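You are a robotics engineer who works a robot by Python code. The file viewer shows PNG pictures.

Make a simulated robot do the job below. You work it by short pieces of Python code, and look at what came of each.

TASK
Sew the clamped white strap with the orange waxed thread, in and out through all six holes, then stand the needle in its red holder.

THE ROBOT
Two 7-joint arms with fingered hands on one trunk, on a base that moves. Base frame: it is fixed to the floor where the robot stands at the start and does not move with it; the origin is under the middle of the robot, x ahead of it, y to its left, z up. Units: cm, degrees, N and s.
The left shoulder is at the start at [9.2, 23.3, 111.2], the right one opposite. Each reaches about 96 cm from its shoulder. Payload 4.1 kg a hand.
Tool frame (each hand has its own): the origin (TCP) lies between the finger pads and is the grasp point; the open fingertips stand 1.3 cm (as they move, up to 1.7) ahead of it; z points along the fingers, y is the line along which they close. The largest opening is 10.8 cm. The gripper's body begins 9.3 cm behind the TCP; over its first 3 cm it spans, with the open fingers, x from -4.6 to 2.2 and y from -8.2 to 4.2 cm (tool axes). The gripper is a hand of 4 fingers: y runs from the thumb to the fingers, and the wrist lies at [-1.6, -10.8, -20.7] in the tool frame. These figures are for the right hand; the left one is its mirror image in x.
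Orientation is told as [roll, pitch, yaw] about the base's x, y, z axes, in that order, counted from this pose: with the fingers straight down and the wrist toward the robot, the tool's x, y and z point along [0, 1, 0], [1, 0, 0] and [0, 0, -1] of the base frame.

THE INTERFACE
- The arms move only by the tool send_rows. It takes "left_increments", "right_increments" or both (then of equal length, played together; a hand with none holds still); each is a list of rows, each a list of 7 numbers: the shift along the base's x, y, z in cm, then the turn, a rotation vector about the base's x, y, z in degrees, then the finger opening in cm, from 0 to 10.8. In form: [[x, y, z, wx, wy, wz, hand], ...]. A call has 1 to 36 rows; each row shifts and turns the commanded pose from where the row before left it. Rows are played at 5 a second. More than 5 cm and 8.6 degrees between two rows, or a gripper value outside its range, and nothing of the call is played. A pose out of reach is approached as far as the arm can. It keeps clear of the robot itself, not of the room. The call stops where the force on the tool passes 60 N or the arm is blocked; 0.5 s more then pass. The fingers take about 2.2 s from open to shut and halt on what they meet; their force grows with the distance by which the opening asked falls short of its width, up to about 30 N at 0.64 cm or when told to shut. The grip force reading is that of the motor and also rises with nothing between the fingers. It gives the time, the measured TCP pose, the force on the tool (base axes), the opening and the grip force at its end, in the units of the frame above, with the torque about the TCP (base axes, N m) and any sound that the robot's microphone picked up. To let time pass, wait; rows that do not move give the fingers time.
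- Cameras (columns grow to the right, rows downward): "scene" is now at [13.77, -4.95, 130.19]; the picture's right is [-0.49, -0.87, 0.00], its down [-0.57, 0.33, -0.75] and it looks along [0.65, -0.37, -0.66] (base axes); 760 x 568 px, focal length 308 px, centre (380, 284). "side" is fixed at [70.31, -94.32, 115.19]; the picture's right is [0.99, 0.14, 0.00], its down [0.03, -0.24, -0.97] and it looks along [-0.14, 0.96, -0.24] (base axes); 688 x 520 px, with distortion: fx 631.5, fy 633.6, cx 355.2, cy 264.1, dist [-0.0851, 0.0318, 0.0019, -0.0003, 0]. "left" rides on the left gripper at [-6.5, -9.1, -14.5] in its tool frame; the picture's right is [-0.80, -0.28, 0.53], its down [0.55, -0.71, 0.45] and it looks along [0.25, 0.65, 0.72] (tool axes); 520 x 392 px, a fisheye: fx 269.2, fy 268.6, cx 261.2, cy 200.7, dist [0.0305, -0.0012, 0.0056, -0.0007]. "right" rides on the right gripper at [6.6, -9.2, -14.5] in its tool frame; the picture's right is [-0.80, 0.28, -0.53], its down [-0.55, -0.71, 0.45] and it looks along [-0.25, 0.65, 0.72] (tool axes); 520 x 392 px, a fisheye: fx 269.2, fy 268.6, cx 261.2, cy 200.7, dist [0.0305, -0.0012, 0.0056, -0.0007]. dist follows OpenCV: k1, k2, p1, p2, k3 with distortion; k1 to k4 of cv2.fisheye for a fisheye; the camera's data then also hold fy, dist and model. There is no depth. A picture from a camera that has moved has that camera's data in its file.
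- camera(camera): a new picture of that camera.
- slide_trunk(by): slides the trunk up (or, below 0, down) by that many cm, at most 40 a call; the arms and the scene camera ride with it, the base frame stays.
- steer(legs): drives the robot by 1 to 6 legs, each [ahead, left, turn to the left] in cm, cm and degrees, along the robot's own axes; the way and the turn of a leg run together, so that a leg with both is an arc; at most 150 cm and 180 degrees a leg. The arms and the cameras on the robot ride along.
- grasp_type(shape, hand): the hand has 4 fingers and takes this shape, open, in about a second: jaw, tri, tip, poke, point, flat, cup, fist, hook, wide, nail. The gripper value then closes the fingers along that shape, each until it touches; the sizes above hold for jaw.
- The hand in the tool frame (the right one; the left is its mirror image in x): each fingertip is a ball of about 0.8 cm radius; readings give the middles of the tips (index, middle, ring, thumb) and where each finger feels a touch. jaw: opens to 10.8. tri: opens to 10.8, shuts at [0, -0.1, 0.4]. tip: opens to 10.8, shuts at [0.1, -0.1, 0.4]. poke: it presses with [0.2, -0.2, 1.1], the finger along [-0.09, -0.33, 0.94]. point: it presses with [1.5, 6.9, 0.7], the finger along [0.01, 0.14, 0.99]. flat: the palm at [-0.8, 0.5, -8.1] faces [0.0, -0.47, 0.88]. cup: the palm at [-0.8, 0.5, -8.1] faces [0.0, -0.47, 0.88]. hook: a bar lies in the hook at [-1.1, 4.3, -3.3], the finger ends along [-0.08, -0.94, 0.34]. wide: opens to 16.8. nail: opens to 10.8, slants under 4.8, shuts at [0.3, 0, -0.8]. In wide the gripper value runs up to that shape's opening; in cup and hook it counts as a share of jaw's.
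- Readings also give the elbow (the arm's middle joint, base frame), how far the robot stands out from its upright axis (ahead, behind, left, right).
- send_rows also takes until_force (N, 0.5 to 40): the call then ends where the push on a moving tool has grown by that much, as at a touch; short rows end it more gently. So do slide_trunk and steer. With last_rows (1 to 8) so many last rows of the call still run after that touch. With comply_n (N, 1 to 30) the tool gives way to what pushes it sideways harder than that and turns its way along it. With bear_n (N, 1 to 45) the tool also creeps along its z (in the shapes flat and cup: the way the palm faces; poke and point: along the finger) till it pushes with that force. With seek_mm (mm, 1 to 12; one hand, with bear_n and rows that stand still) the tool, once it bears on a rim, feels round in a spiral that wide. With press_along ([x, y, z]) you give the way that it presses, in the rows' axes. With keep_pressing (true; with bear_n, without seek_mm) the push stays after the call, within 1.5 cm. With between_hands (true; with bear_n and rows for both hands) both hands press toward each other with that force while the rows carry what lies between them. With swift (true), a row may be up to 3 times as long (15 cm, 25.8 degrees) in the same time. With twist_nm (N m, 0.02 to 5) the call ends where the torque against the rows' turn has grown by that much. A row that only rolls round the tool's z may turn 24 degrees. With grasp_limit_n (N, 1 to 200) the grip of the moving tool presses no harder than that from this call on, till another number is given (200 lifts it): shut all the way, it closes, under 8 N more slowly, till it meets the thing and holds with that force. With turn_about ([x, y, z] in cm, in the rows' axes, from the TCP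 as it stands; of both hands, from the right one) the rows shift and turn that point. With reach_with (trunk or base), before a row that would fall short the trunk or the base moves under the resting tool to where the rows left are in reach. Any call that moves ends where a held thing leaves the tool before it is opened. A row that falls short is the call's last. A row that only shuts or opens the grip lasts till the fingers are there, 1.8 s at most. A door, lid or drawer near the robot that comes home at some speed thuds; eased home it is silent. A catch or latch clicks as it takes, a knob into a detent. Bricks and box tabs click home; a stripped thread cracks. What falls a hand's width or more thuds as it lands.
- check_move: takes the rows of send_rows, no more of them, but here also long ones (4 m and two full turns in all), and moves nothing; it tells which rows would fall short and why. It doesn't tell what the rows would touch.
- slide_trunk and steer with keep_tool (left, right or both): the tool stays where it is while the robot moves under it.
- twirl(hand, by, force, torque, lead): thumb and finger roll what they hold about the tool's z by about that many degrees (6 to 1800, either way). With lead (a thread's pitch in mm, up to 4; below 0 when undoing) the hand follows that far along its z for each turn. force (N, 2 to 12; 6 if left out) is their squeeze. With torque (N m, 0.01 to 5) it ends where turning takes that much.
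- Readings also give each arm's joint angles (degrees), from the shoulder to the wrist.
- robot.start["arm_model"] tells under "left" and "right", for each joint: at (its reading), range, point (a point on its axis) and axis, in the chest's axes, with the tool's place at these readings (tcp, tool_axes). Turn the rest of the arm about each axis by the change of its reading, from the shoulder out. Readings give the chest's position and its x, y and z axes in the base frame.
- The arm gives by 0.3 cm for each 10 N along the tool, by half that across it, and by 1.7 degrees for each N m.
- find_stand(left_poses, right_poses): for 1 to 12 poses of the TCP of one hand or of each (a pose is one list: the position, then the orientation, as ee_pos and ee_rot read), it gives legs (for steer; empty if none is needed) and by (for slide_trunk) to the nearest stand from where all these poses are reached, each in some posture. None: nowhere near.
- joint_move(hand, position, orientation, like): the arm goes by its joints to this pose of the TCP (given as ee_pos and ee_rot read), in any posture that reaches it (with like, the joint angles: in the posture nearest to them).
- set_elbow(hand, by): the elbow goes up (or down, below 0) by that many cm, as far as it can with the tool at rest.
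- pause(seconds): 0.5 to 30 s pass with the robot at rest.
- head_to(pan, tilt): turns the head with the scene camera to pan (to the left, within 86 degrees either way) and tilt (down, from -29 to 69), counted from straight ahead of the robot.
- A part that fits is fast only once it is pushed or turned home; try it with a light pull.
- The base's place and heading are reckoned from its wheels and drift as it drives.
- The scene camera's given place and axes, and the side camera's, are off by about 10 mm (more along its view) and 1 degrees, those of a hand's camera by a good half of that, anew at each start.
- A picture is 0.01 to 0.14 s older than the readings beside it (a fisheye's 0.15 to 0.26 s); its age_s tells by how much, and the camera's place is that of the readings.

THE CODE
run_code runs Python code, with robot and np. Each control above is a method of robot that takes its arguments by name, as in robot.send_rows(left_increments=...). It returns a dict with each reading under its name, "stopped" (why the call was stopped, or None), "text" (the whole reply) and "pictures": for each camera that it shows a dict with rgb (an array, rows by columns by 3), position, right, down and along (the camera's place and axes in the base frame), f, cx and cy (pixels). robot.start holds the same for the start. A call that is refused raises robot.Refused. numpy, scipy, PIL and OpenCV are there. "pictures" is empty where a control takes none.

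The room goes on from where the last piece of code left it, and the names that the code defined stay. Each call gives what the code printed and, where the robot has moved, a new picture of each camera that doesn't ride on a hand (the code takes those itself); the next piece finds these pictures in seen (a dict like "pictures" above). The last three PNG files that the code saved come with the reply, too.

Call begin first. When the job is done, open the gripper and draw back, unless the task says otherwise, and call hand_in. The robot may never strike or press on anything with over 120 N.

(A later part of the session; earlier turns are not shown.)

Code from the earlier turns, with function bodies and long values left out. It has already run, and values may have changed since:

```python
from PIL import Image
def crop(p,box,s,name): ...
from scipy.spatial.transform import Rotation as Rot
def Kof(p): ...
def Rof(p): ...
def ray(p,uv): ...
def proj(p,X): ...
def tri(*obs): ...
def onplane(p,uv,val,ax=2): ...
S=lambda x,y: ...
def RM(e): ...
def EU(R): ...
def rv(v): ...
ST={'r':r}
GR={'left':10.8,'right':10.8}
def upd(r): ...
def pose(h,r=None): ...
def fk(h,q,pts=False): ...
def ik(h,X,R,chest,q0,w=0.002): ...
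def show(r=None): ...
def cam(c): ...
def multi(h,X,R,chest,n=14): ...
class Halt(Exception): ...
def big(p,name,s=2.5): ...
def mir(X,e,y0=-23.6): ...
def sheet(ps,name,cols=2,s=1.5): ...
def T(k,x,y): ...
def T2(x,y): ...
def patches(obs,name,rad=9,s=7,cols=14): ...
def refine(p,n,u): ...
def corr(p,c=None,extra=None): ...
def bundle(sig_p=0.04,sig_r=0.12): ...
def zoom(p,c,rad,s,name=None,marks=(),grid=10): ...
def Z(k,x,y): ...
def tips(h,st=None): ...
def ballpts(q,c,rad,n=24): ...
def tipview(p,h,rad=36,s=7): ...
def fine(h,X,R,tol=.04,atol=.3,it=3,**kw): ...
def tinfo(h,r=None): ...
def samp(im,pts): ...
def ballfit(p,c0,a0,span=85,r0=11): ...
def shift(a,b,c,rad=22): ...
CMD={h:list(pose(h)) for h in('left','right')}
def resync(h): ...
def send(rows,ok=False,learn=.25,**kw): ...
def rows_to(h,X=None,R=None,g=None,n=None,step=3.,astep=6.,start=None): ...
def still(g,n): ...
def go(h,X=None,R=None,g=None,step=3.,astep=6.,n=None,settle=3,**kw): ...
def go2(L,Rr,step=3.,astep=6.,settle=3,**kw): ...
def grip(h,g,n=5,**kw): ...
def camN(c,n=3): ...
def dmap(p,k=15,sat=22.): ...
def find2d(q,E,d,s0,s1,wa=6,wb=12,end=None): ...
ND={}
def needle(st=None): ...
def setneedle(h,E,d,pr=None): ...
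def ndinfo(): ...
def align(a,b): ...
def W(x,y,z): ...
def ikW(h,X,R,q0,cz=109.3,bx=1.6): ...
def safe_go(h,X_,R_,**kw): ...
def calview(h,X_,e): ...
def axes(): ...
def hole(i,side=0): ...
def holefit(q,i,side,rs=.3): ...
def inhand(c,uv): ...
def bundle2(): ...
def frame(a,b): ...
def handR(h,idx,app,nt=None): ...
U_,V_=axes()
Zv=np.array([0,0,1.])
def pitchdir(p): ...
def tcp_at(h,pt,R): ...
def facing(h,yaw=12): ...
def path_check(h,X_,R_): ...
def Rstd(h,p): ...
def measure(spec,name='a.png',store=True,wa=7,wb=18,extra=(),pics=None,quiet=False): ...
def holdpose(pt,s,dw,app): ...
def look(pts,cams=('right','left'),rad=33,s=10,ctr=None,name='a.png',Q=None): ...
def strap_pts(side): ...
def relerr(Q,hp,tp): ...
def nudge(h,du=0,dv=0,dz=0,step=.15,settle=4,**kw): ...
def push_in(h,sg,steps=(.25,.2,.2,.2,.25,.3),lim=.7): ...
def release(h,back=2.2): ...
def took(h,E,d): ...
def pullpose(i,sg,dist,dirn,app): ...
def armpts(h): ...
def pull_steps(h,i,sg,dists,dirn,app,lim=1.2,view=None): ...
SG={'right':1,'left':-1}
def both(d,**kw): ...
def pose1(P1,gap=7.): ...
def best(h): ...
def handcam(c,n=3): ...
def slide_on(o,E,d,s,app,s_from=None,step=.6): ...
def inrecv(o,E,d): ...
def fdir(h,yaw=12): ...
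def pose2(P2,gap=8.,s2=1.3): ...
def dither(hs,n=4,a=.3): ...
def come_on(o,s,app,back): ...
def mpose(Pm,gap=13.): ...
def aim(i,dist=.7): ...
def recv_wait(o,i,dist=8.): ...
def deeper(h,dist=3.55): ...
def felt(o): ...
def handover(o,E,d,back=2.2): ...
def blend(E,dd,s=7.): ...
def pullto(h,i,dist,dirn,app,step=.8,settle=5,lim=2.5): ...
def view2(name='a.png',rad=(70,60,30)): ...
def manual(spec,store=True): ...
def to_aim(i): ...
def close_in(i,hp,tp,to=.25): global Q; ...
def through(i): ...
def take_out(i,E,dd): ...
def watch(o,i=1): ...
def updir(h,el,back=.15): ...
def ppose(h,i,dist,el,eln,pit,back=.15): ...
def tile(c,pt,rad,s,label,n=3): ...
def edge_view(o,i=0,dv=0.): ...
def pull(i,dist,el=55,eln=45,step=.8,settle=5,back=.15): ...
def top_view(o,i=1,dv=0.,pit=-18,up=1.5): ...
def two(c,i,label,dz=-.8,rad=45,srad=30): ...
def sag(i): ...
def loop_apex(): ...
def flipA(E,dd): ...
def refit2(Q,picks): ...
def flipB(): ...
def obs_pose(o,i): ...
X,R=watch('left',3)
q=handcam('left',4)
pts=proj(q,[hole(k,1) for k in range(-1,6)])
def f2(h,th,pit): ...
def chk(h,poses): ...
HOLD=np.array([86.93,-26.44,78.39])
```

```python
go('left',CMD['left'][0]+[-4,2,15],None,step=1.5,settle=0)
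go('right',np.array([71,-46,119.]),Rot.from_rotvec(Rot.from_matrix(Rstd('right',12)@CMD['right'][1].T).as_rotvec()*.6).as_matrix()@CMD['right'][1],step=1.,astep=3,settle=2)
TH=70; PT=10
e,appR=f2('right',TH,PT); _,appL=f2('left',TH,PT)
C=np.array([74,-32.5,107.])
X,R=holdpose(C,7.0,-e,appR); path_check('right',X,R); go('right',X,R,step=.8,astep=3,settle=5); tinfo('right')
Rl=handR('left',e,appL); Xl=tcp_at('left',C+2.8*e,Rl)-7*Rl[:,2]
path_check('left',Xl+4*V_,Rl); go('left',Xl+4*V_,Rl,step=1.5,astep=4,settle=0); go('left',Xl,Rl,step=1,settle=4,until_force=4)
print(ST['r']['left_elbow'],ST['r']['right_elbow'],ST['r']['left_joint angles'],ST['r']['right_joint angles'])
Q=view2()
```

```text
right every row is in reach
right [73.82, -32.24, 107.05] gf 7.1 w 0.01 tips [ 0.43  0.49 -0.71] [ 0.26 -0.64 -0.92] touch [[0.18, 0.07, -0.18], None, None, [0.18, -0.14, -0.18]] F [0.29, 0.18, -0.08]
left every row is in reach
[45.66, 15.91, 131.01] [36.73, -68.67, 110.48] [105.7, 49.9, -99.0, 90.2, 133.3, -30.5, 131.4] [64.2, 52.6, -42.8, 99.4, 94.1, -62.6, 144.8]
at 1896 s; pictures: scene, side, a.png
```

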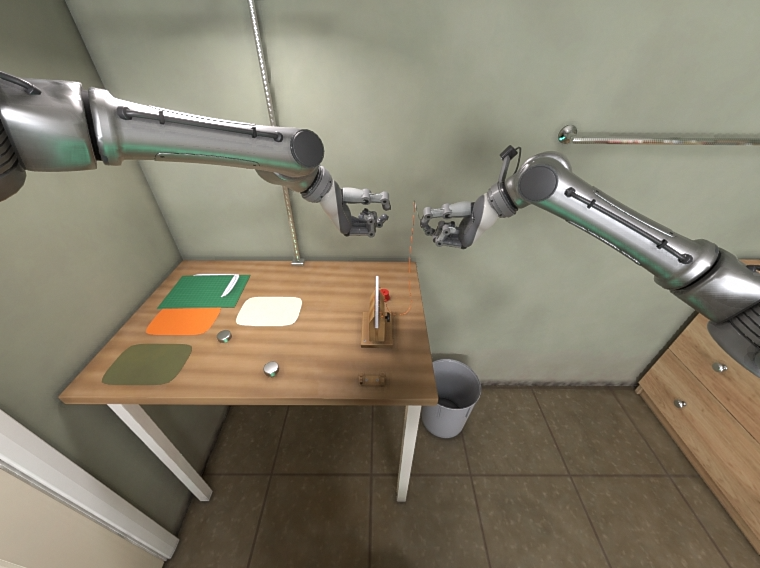

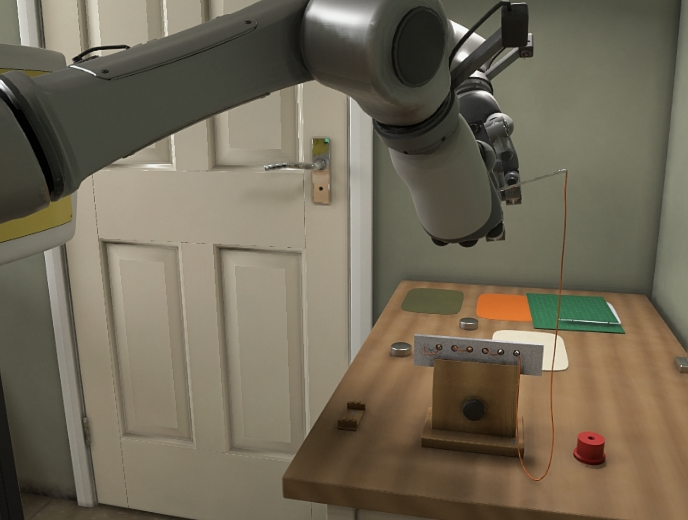

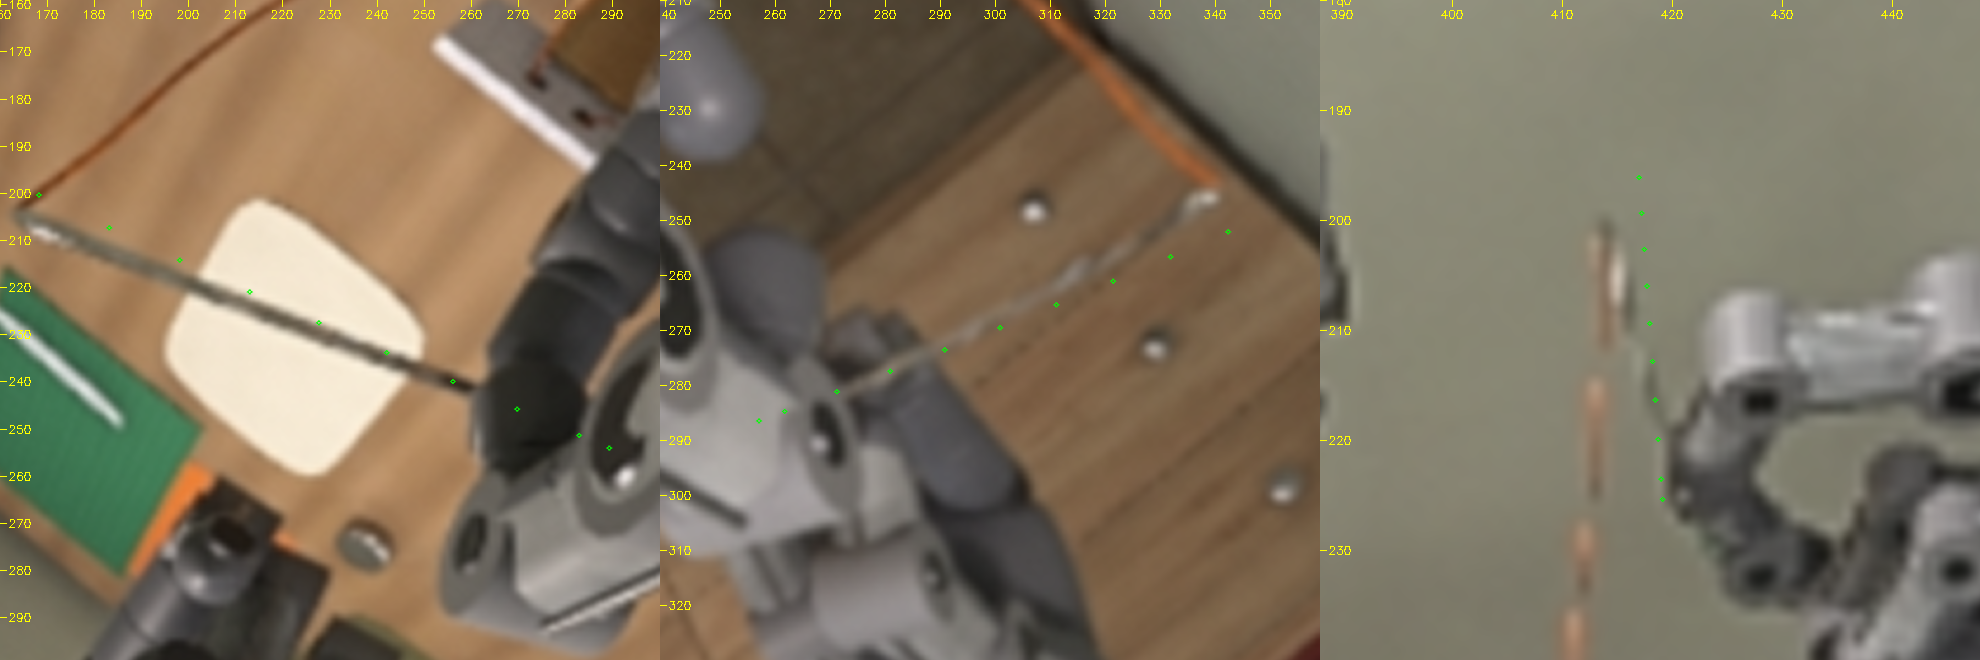

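```python
dither(['left','right'],2)
E0,d0=needle()
E,dd=measure([('right',5.8,0,'eye'),('left',5.8,0,'eye')],store=False)
print(E,dd,E0,d0); tinfo('right')
```

```text
dither left [0.107 0.117 0.073]
dither right [-0.094 -0.136  0.142]
right score 0.65 [248.044 237.78 ] [163.227 204.725] [162.632 204.493]
left score 0.41 [284.591 276.452] [340.777 245.909] [340.441 246.092]
res [-0.013  0.074  0.028  0.004  0.001  0.024 -0.006  0.009 -0.279  0.038 -0.031  0.365]
[ 80.9   -32.245 109.379] [-0.952 -0.046 -0.303] [ 80.501 -33.126 109.544] [-0.937  0.077 -0.34 ]
right [73.63, -32.41, 106.97] gf 6.9 w 0.01 tips [ 0.43  0.49 -0.71] [ 0.26 -0.64 -0.92] touch [[0.18, 0.15, -0.22], None, None, [0.26, -0.17, -0.2]] F [-0.05, -0.36, 0.36]
at 1898 s; pictures: scene, side, a.png
```

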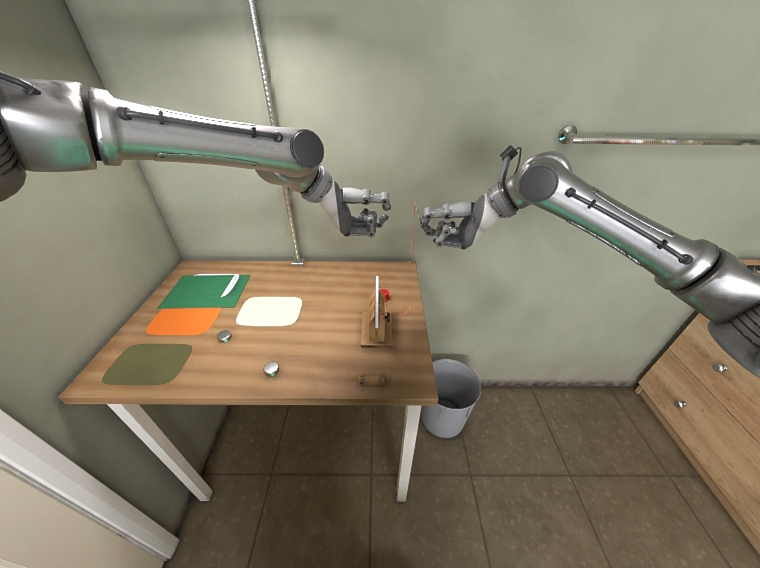

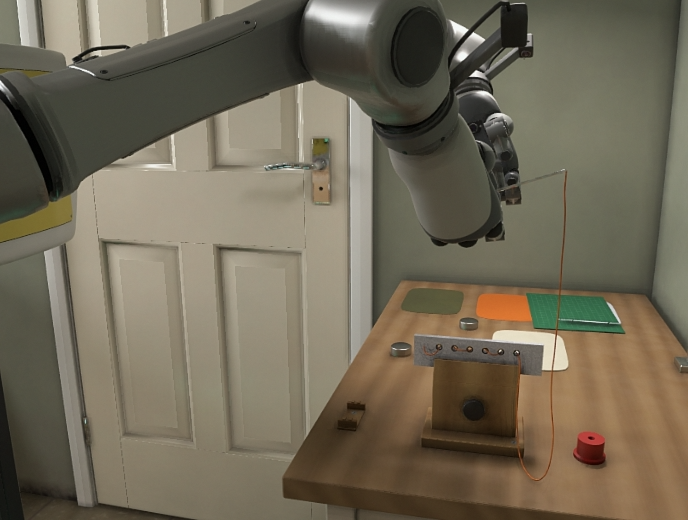

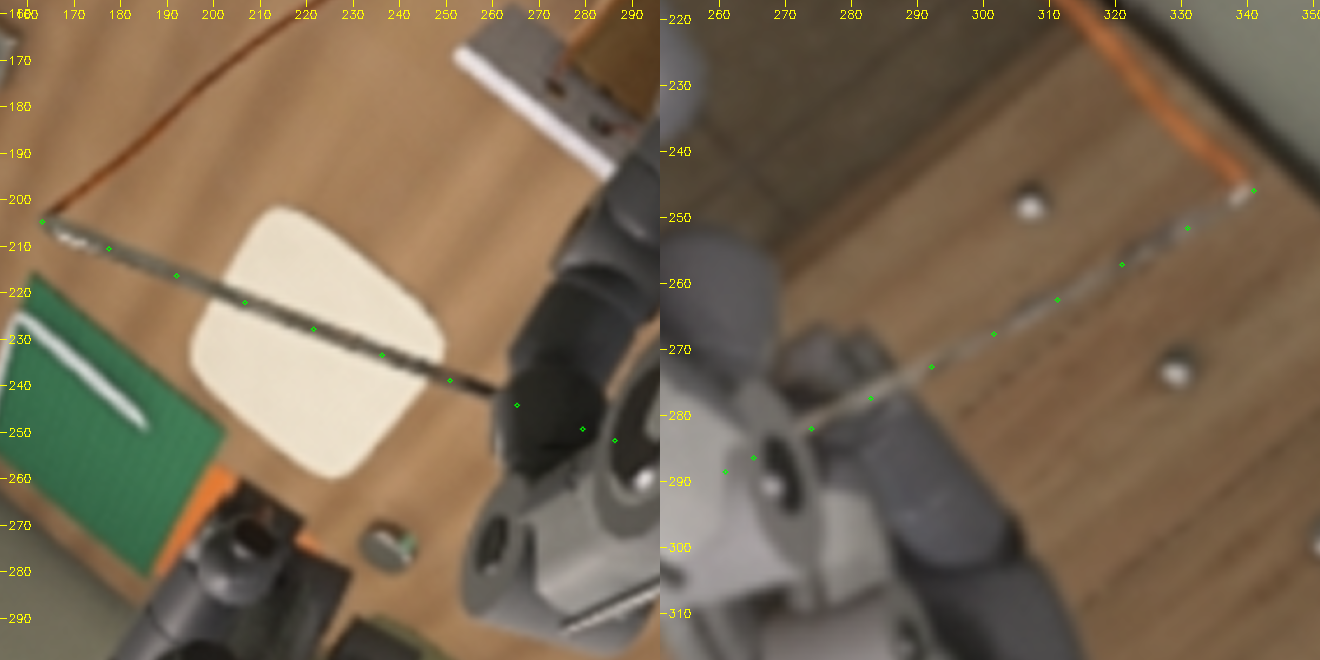

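```python
setneedle('right',E,dd,best('right')); ndinfo()
def come2(o,s,app,back,nt=None):
    E,d=needle(); R=handR(o,-d,app,nt); return go(o,tcp_at(o,E+d*s,R)-back*R[:,2],R,step=.8 if back>1 else .4,astep=3,settle=4,until_force=4)
come2('left',4.35,appL,2.5); dither(['left','right'],2)
E,dd=measure([('right',5.8,0,'eye'),('left',5.0,0,'eye')],store=False,name='b.png')
E0,d0=needle(); print('diff',(E+4.35*dd)-(E0+4.35*d0),np.degrees(np.arccos(dd@d0)))
tinfo('left')
```

```text
needle in right s=7.38 pinch [ 0.23  -0.064 -0.137] dir [-0.97   0.082 -0.228] slopes y -4.8 z 13.2
dither left [-0.124  0.043  0.   ]
dither right [0.09  0.045 0.037]
right score 0.46 [251.102 239.086] [166.597 205.885] [162.667 204.341]
left score 0.36 [265.379 258.623] [326.201 234.54 ] [316.769 238.275]
res [ 0.298 -0.645 -0.845  0.012  0.01  -0.041 -0.137  0.045 -3.043 -0.575  0.054  6.541]
diff [-0.244  0.049 -0.133] 1.2903433876870762
left [75.92, -30.41, 108.07] gf 0.1 w 1.18 tips [-0.21  1.45 -0.68] [-0.14 -1.58 -0.76] touch None F [-0.09, -0.04, -0.13]
at 1904 s; pictures: scene, side, b.png
```

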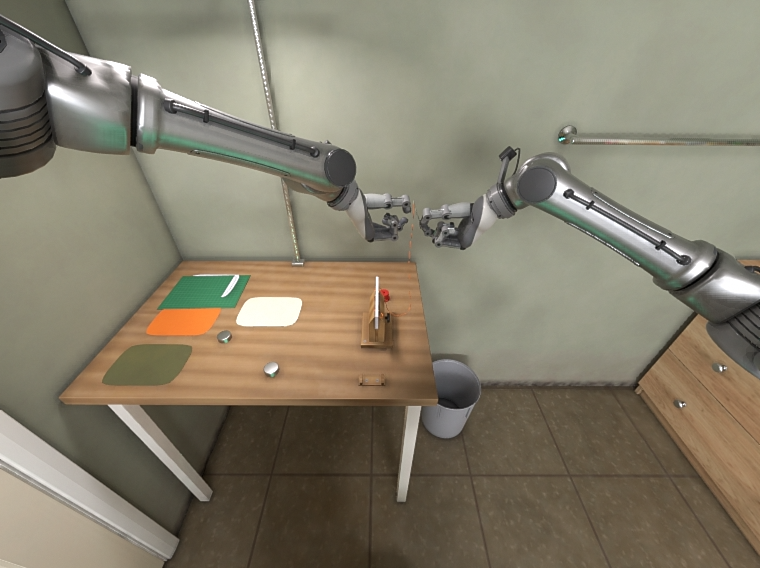

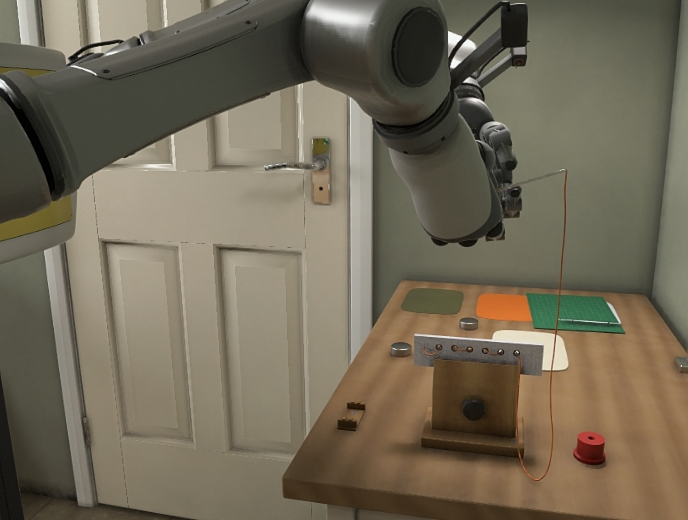

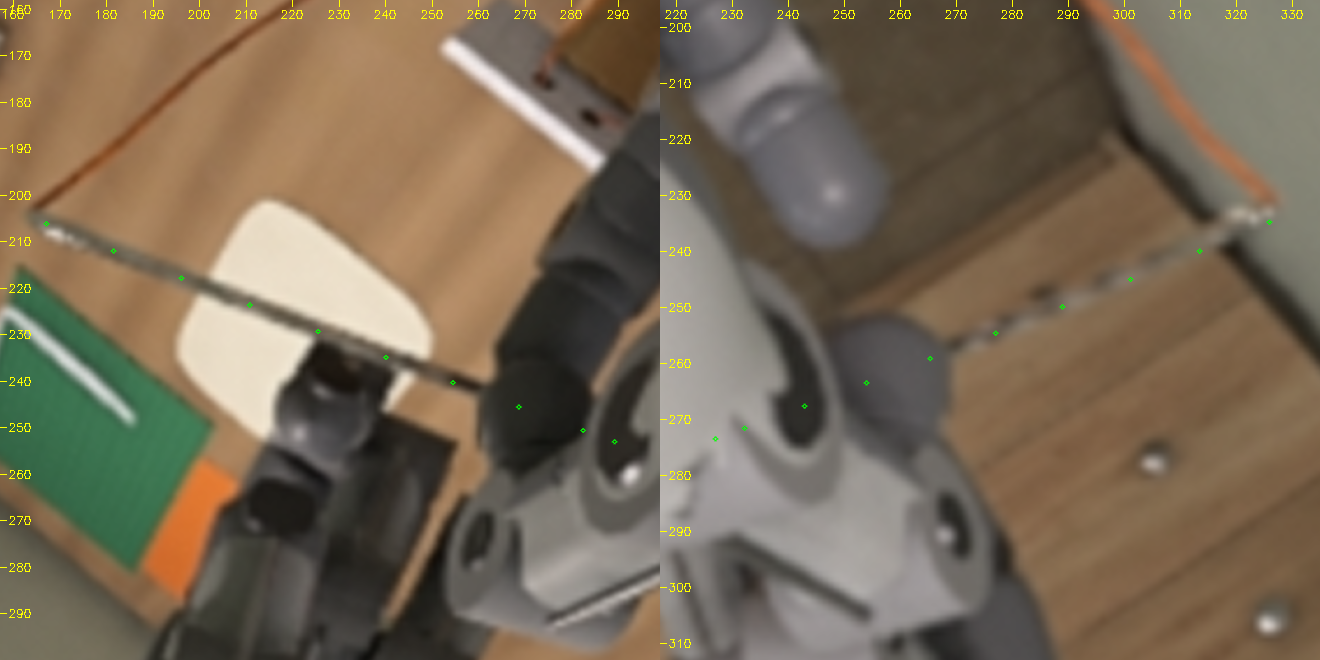

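```python
come2('left',4.35,appL,0); E,dd=needle(); inrecv('left',E,dd); tinfo('right'); tinfo('left')
Q=look([E+dd*s for s in np.r_[0:8.01:1]],rad=55,s=6,ctr=E+dd*3.5)
```

```text
needle in left frame: s=4.36 [-0.28  -0.052 -0.357] want [-0.28 -0.06 -0.35] dir [ 0.99   0.101 -0.102]
right [73.64, -32.39, 107.03] gf 7.4 w 0.01 tips [ 0.43  0.49 -0.71] [ 0.26 -0.64 -0.92] touch [[0.23, 0.16, -0.16], None, None, [0.18, -0.17, -0.11]] F [0.05, -0.06, 0.09]
left [76.59, -32.84, 107.96] gf 0.0 w 1.18 tips [-0.21  1.45 -0.68] [-0.14 -1.58 -0.76] touch None F [-0.13, -0.16, -0.25]
at 1906 s; pictures: scene, side, a.png
```

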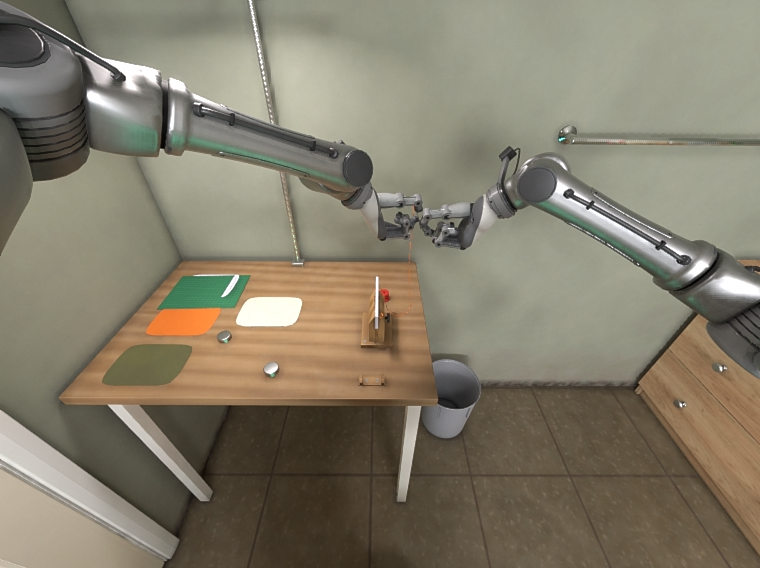

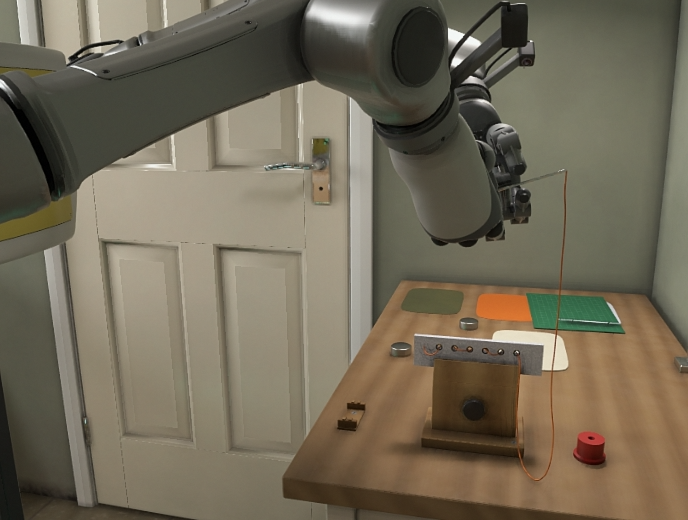

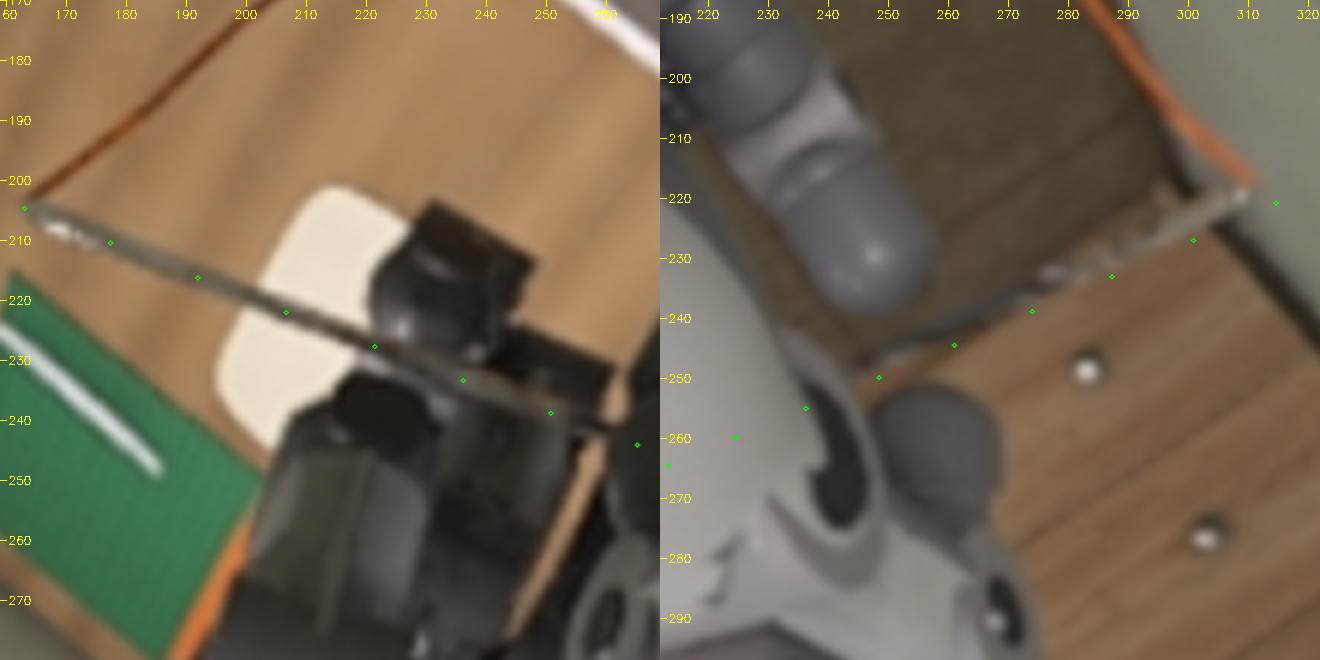

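```python
dither(['left','right'],4)
E0,d0=needle()
E,dd=measure([('right',5.8,0,'eye'),('left',4.2,0,'eye')],store=False,name='b.png')
print('diff',(E+4.35*dd)-(E0+4.35*d0),np.degrees(np.arccos(dd@d0)))
inrecv('left',E,dd); inrecv('left',E0,d0)
```

```text
dither left [0.03  0.075 0.058]
dither right [-0.01   0.091  0.019]
right score 0.34 [252.11  238.103] [166.866 206.386] [162.258 204.671]
left score 0.41 [254.385 246.36 ] [309.973 222.15 ] [304.04  224.734]
res [-0.059 -0.581  0.269 -0.016 -0.051 -0.053  0.229  0.031 -3.625 -0.099 -0.083  4.008]
diff [-0.274 -0.022 -0.141] 0.7352564363232411
needle in left frame: s=4.02 [-0.28   0.015 -0.354] want [-0.28 -0.06 -0.35] dir [ 0.99   0.11  -0.094]
needle in left frame: s=4.33 [-0.28  -0.03  -0.368] want [-0.28 -0.06 -0.35] dir [ 0.99   0.101 -0.102]
at 1910 s; pictures: scene, side, b.png
```

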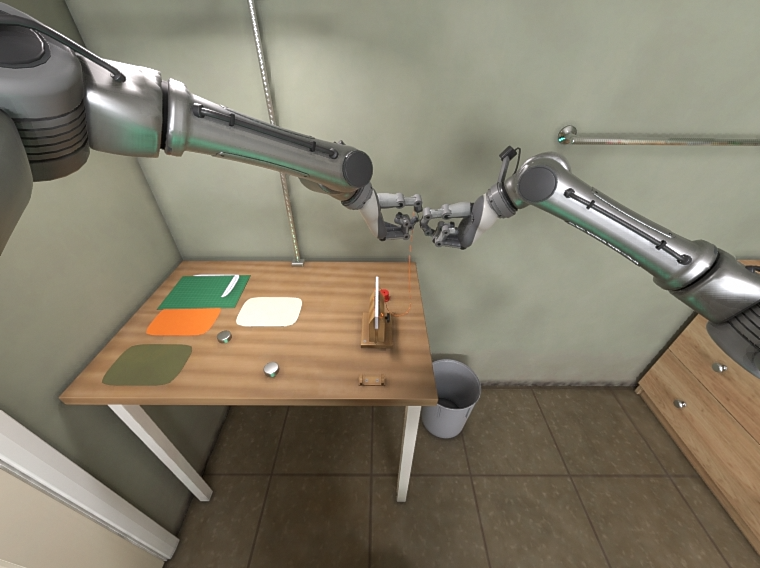

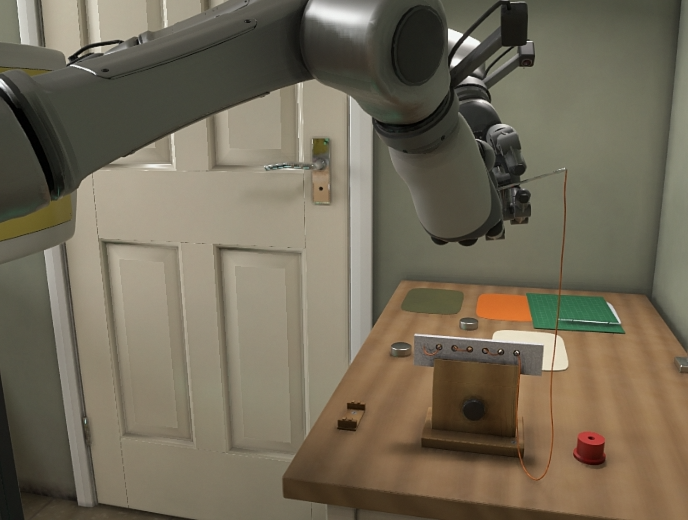

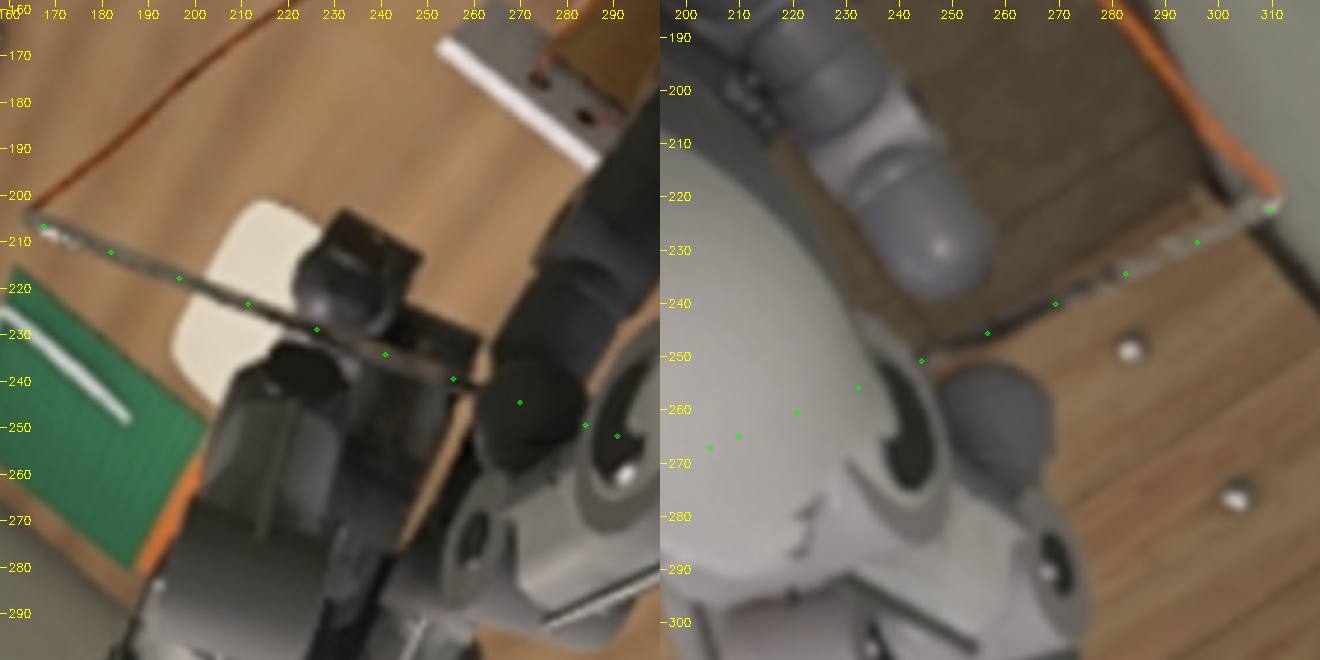

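```python
p,R=CMD['left']; go('left',p+.05*R[:,1],None,settle=3)
E,dd=needle(); E=E+.1*dd
handover('left',E,dd,back=5)
ndinfo()
E,dd=needle()
Q=look([E+dd*s for s in np.r_[0:8.01:1,8.5]],rad=65,s=5,ctr=E+dd*4.2)
```

```text
left [76.64, -32.73, 107.96] gf 5.1 w 0.0 tips [-0.49  0.64 -0.78] [-0.32 -0.49 -0.87] touch [[-0.18, 0.18, -0.34], None, None, [-0.23, 0.05, -0.28]] F [-0.46, 0.35, 0.09]
needle in left s=4.25 pinch [-0.257 -0.074 -0.141] dir [ 0.99   0.101 -0.102] slopes y 5.8 z -5.9
left [76.63, -32.78, 107.95] gf 8.0 w 0.0 tips [-0.42  0.44 -0.79] [-0.32 -0.49 -0.87] touch [[-0.21, 0.05, -0.13], None, None, [-0.25, -0.02, -0.1]] F [0.3, -0.7, -1.1]
needle in left s=4.25 pinch [-0.257 -0.074 -0.141] dir [ 0.99   0.101 -0.102] slopes y 5.8 z -5.9
at 1918 s; pictures: scene, side, a.png
```

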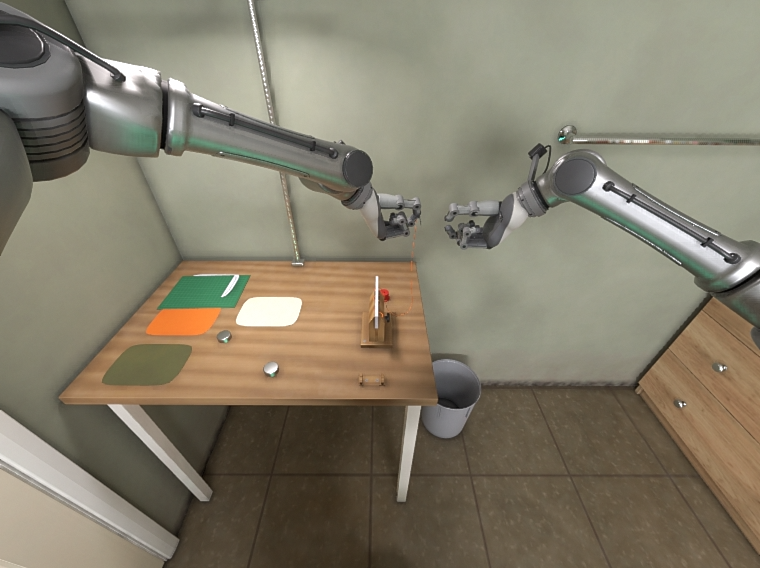

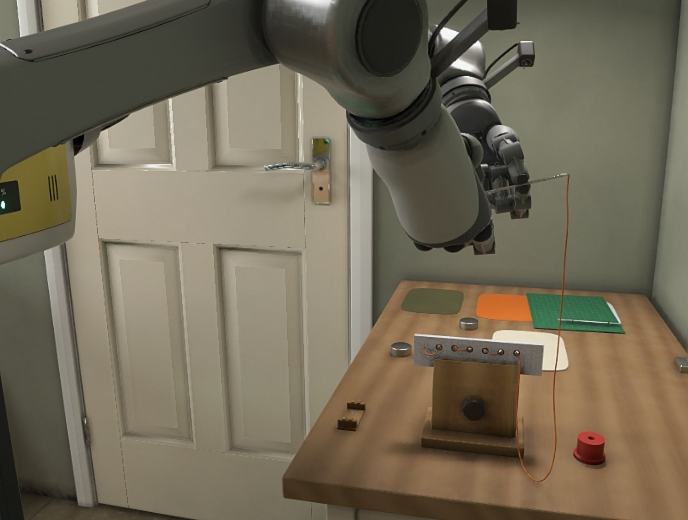

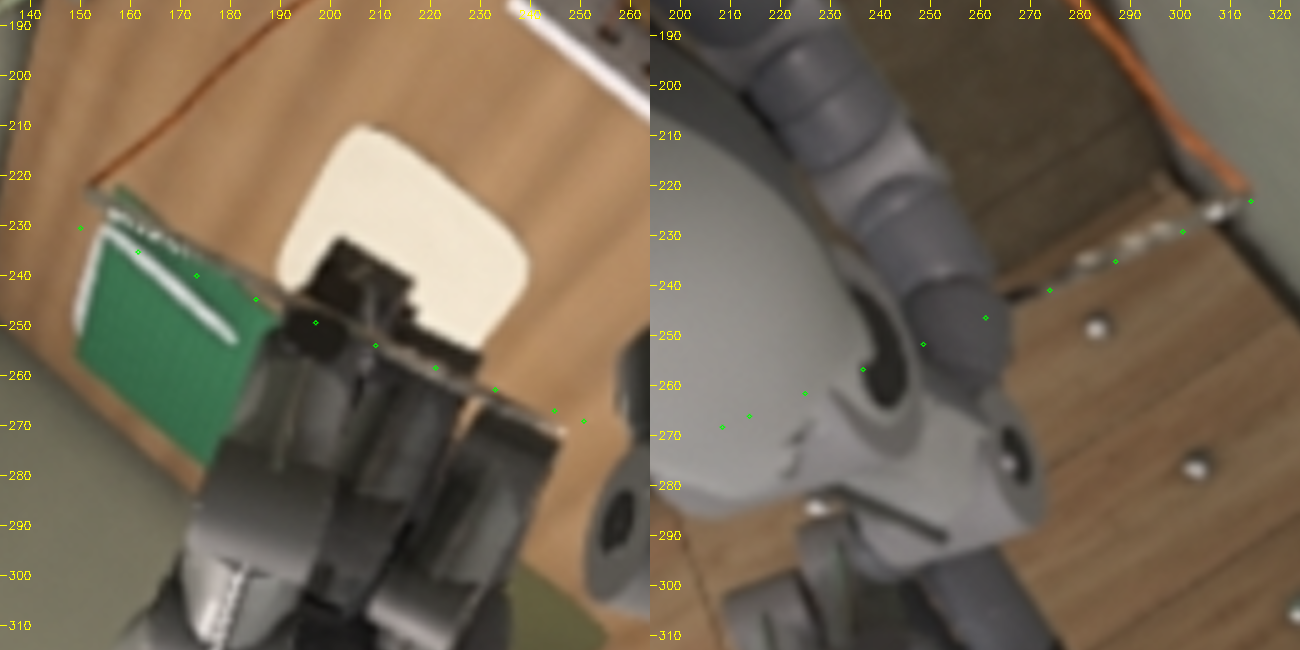

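```python
ND['pics']=Q
E,dd=manual([('right',(155,224.3),(240,268),(151.8,222.5),0),('left',(267,242),(307,225.5),(314.5,222),0)])
NF=np.array([1,-.1,-.12])
come2('right',1.35,appR,4.0,NF); dither(['left','right'],4); tinfo('left')
E,dd=needle()
Q=look([E+dd*s for s in np.r_[0:8.01:1,8.5]],rad=65,s=6,ctr=E+dd*4.2)
print({c:proj(q,[E,E+3*dd,E+8.5*dd]).round(1).tolist() for c,q in Q.items()})
```

```text
res [-0.105 -1.362  0.069  0.007 -0.003  0.002  0.126  0.158  0.403 -0.254  0.022  0.344]
needle in left s=4.35 pinch [-0.235  0.103 -0.096] dir [ 0.976  0.059 -0.212] slopes y 3.4 z -12.3
dither left [0.119 0.015 0.038]
dither right [-0.033 -0.051 -0.05 ]
left [76.79, -32.83, 107.85] gf 7.4 w 0.0 tips [-0.28  0.6  -0.78] [-0.32 -0.49 -0.87] touch [[-0.18, 0.18, -0.28], None, None, [-0.16, 0.02, -0.11]] F [-0.31, -0.07, -0.38]
{'right': [[225.9, 253.9], [257.2, 270.4], [304.8, 293.9]], 'left': [[315.1, 222.0], [274.9, 238.9], [206.1, 266.2]]}
at 1928 s; pictures: scene, side, a.png
```

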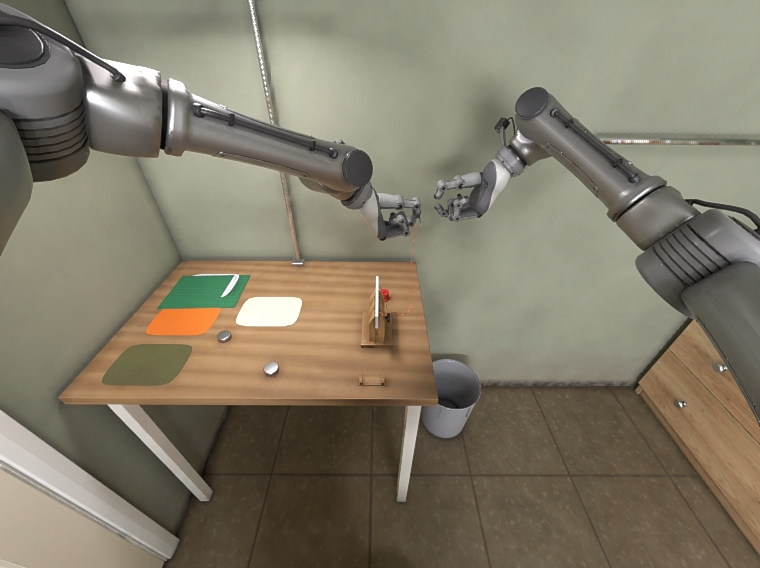

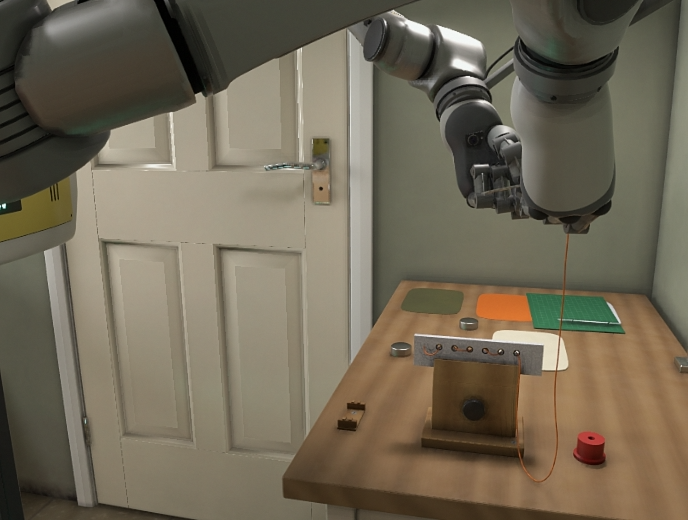

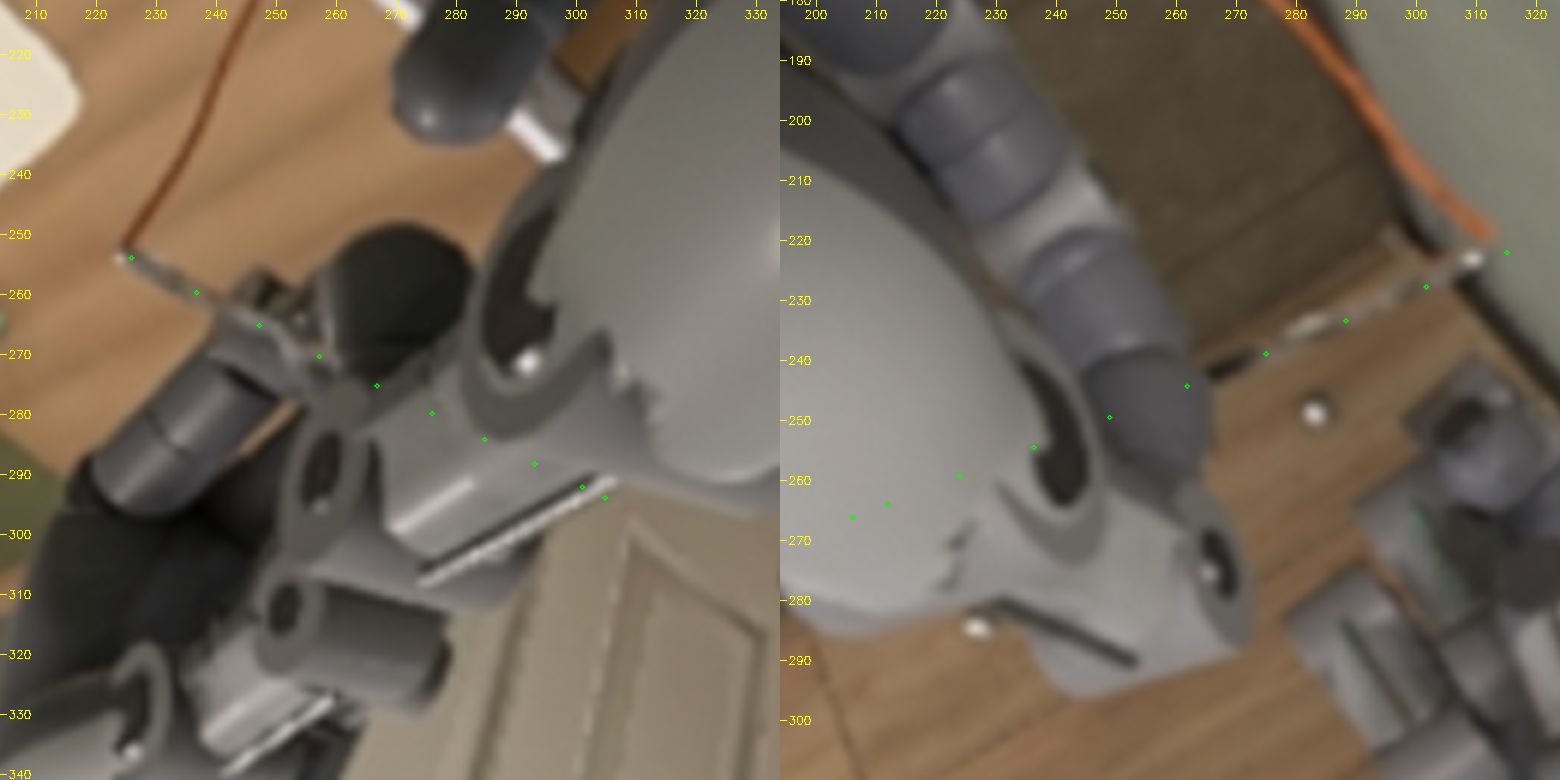

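```python
ND['pics']=Q
E,dd=manual([('right',(225,254.3),(252,268),(223.3,253.5),0),('left',(267,242.3),(309.5,223),(312.7,221.3),0)])
come2('right',1.4,appR,1.6,NF); dither(['left','right'],2); tinfo('left')
E,dd=needle()
Q=look([E+dd*s for s in np.r_[0:8.01:1,8.5]],rad=45,s=9,ctr=E+dd*2)
print({c:proj(q,[E,E+3*dd,E+8.5*dd]).round(1).tolist() for c,q in Q.items()})
```

```text
res [-0.06  -0.954  0.128 -0.004  0.001 -0.001 -0.137  0.431  1.351 -0.199  0.203  1.105]
needle in left s=4.33 pinch [-0.236  0.053 -0.096] dir [ 0.982  0.034 -0.184] slopes y 2.0 z -10.6
dither left [-0.031  0.027 -0.025]
dither right [-0.098  0.041 -0.019]
left [76.82, -32.79, 107.94] gf 8.2 w 0.0 tips [-0.36  0.57 -0.82] [-0.32 -0.49 -0.87] touch [[-0.15, 0.11, -0.16], None, None, [-0.21, -0.04, -0.11]] F [-0.21, 0.26, -0.03]
{'right': [[242.3, 242.5], [275.6, 261.3], [324.5, 287.8]], 'left': [[314.2, 220.6], [274.6, 239.0], [207.0, 268.7]]}
at 1933 s; pictures: scene, side, a.png
```

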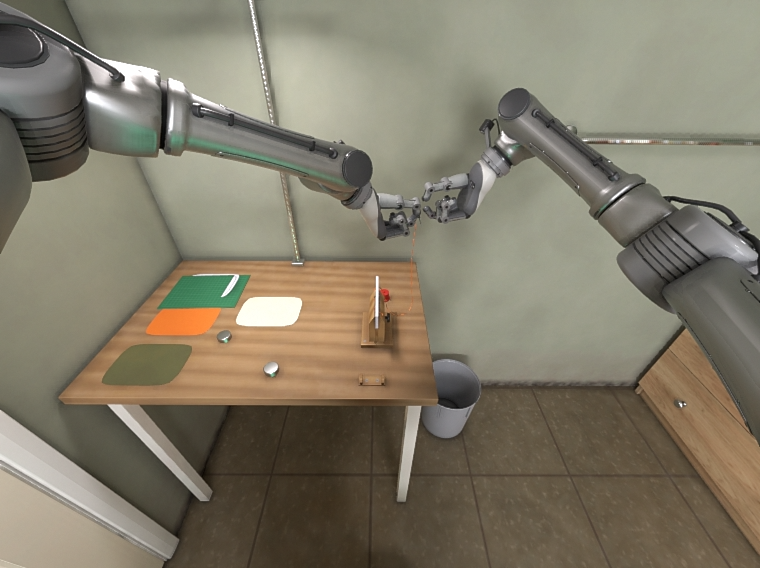

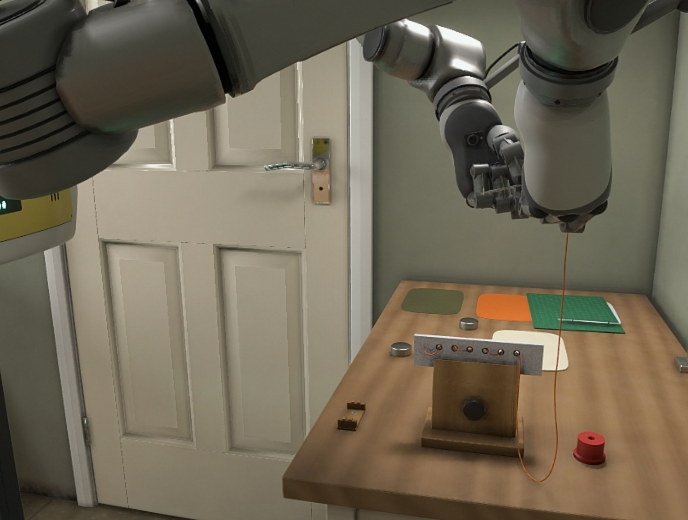

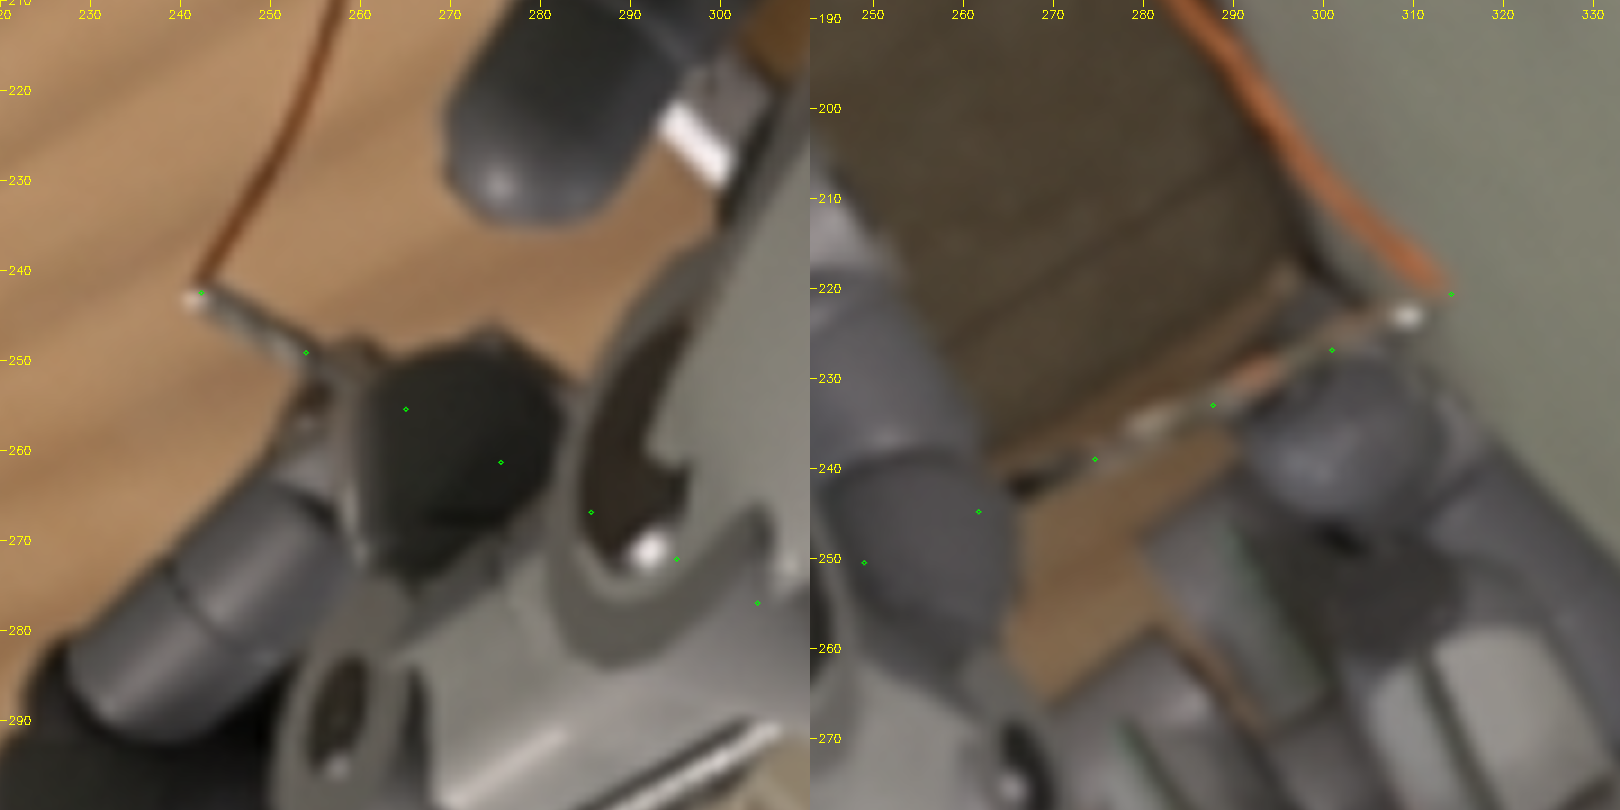

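```python
come2('right',1.4,appR,0,NF); dither(['left','right'],2); come2('right',1.4,appR,0,NF); tinfo('left'); tinfo('right')
E,dd=needle(); inrecv('right',E,dd)
Q=look([E+dd*s for s in np.r_[0:8.01:1,8.5]],rad=45,s=9,ctr=E+dd*2)
print({c:proj(q,[E,E+3*dd,E+8.5*dd]).round(1).tolist() for c,q in Q.items()})
```

```text
dither left [ 0.028 -0.014  0.001]
dither right [0.076 0.02  0.056]
left [76.74, -32.84, 107.88] gf 8.3 w 0.0 tips [-0.36  0.57 -0.82] [-0.32 -0.49 -0.87] touch [[-0.22, 0.21, -0.24], None, None, [-0.22, 0.0, -0.14]] F [-0.2, -0.08, 0.12]
right [79.49, -32.25, 108.48] gf 0.1 w 1.22 tips [ 0.22  1.36 -0.7 ] [ 0.12 -1.48 -0.89] touch None F [0.01, -0.06, 0.12]
needle in right frame: s=1.41 [ 0.28  -0.053 -0.382] want [ 0.28 -0.06 -0.35] dir [-0.987  0.098  0.124]
{'right': [[255.3, 234.1], [289.7, 254.8], [338.8, 283.6]], 'left': [[314.2, 220.6], [274.6, 239.0], [207.0, 268.7]]}
at 1939 s; pictures: scene, side, a.png
```

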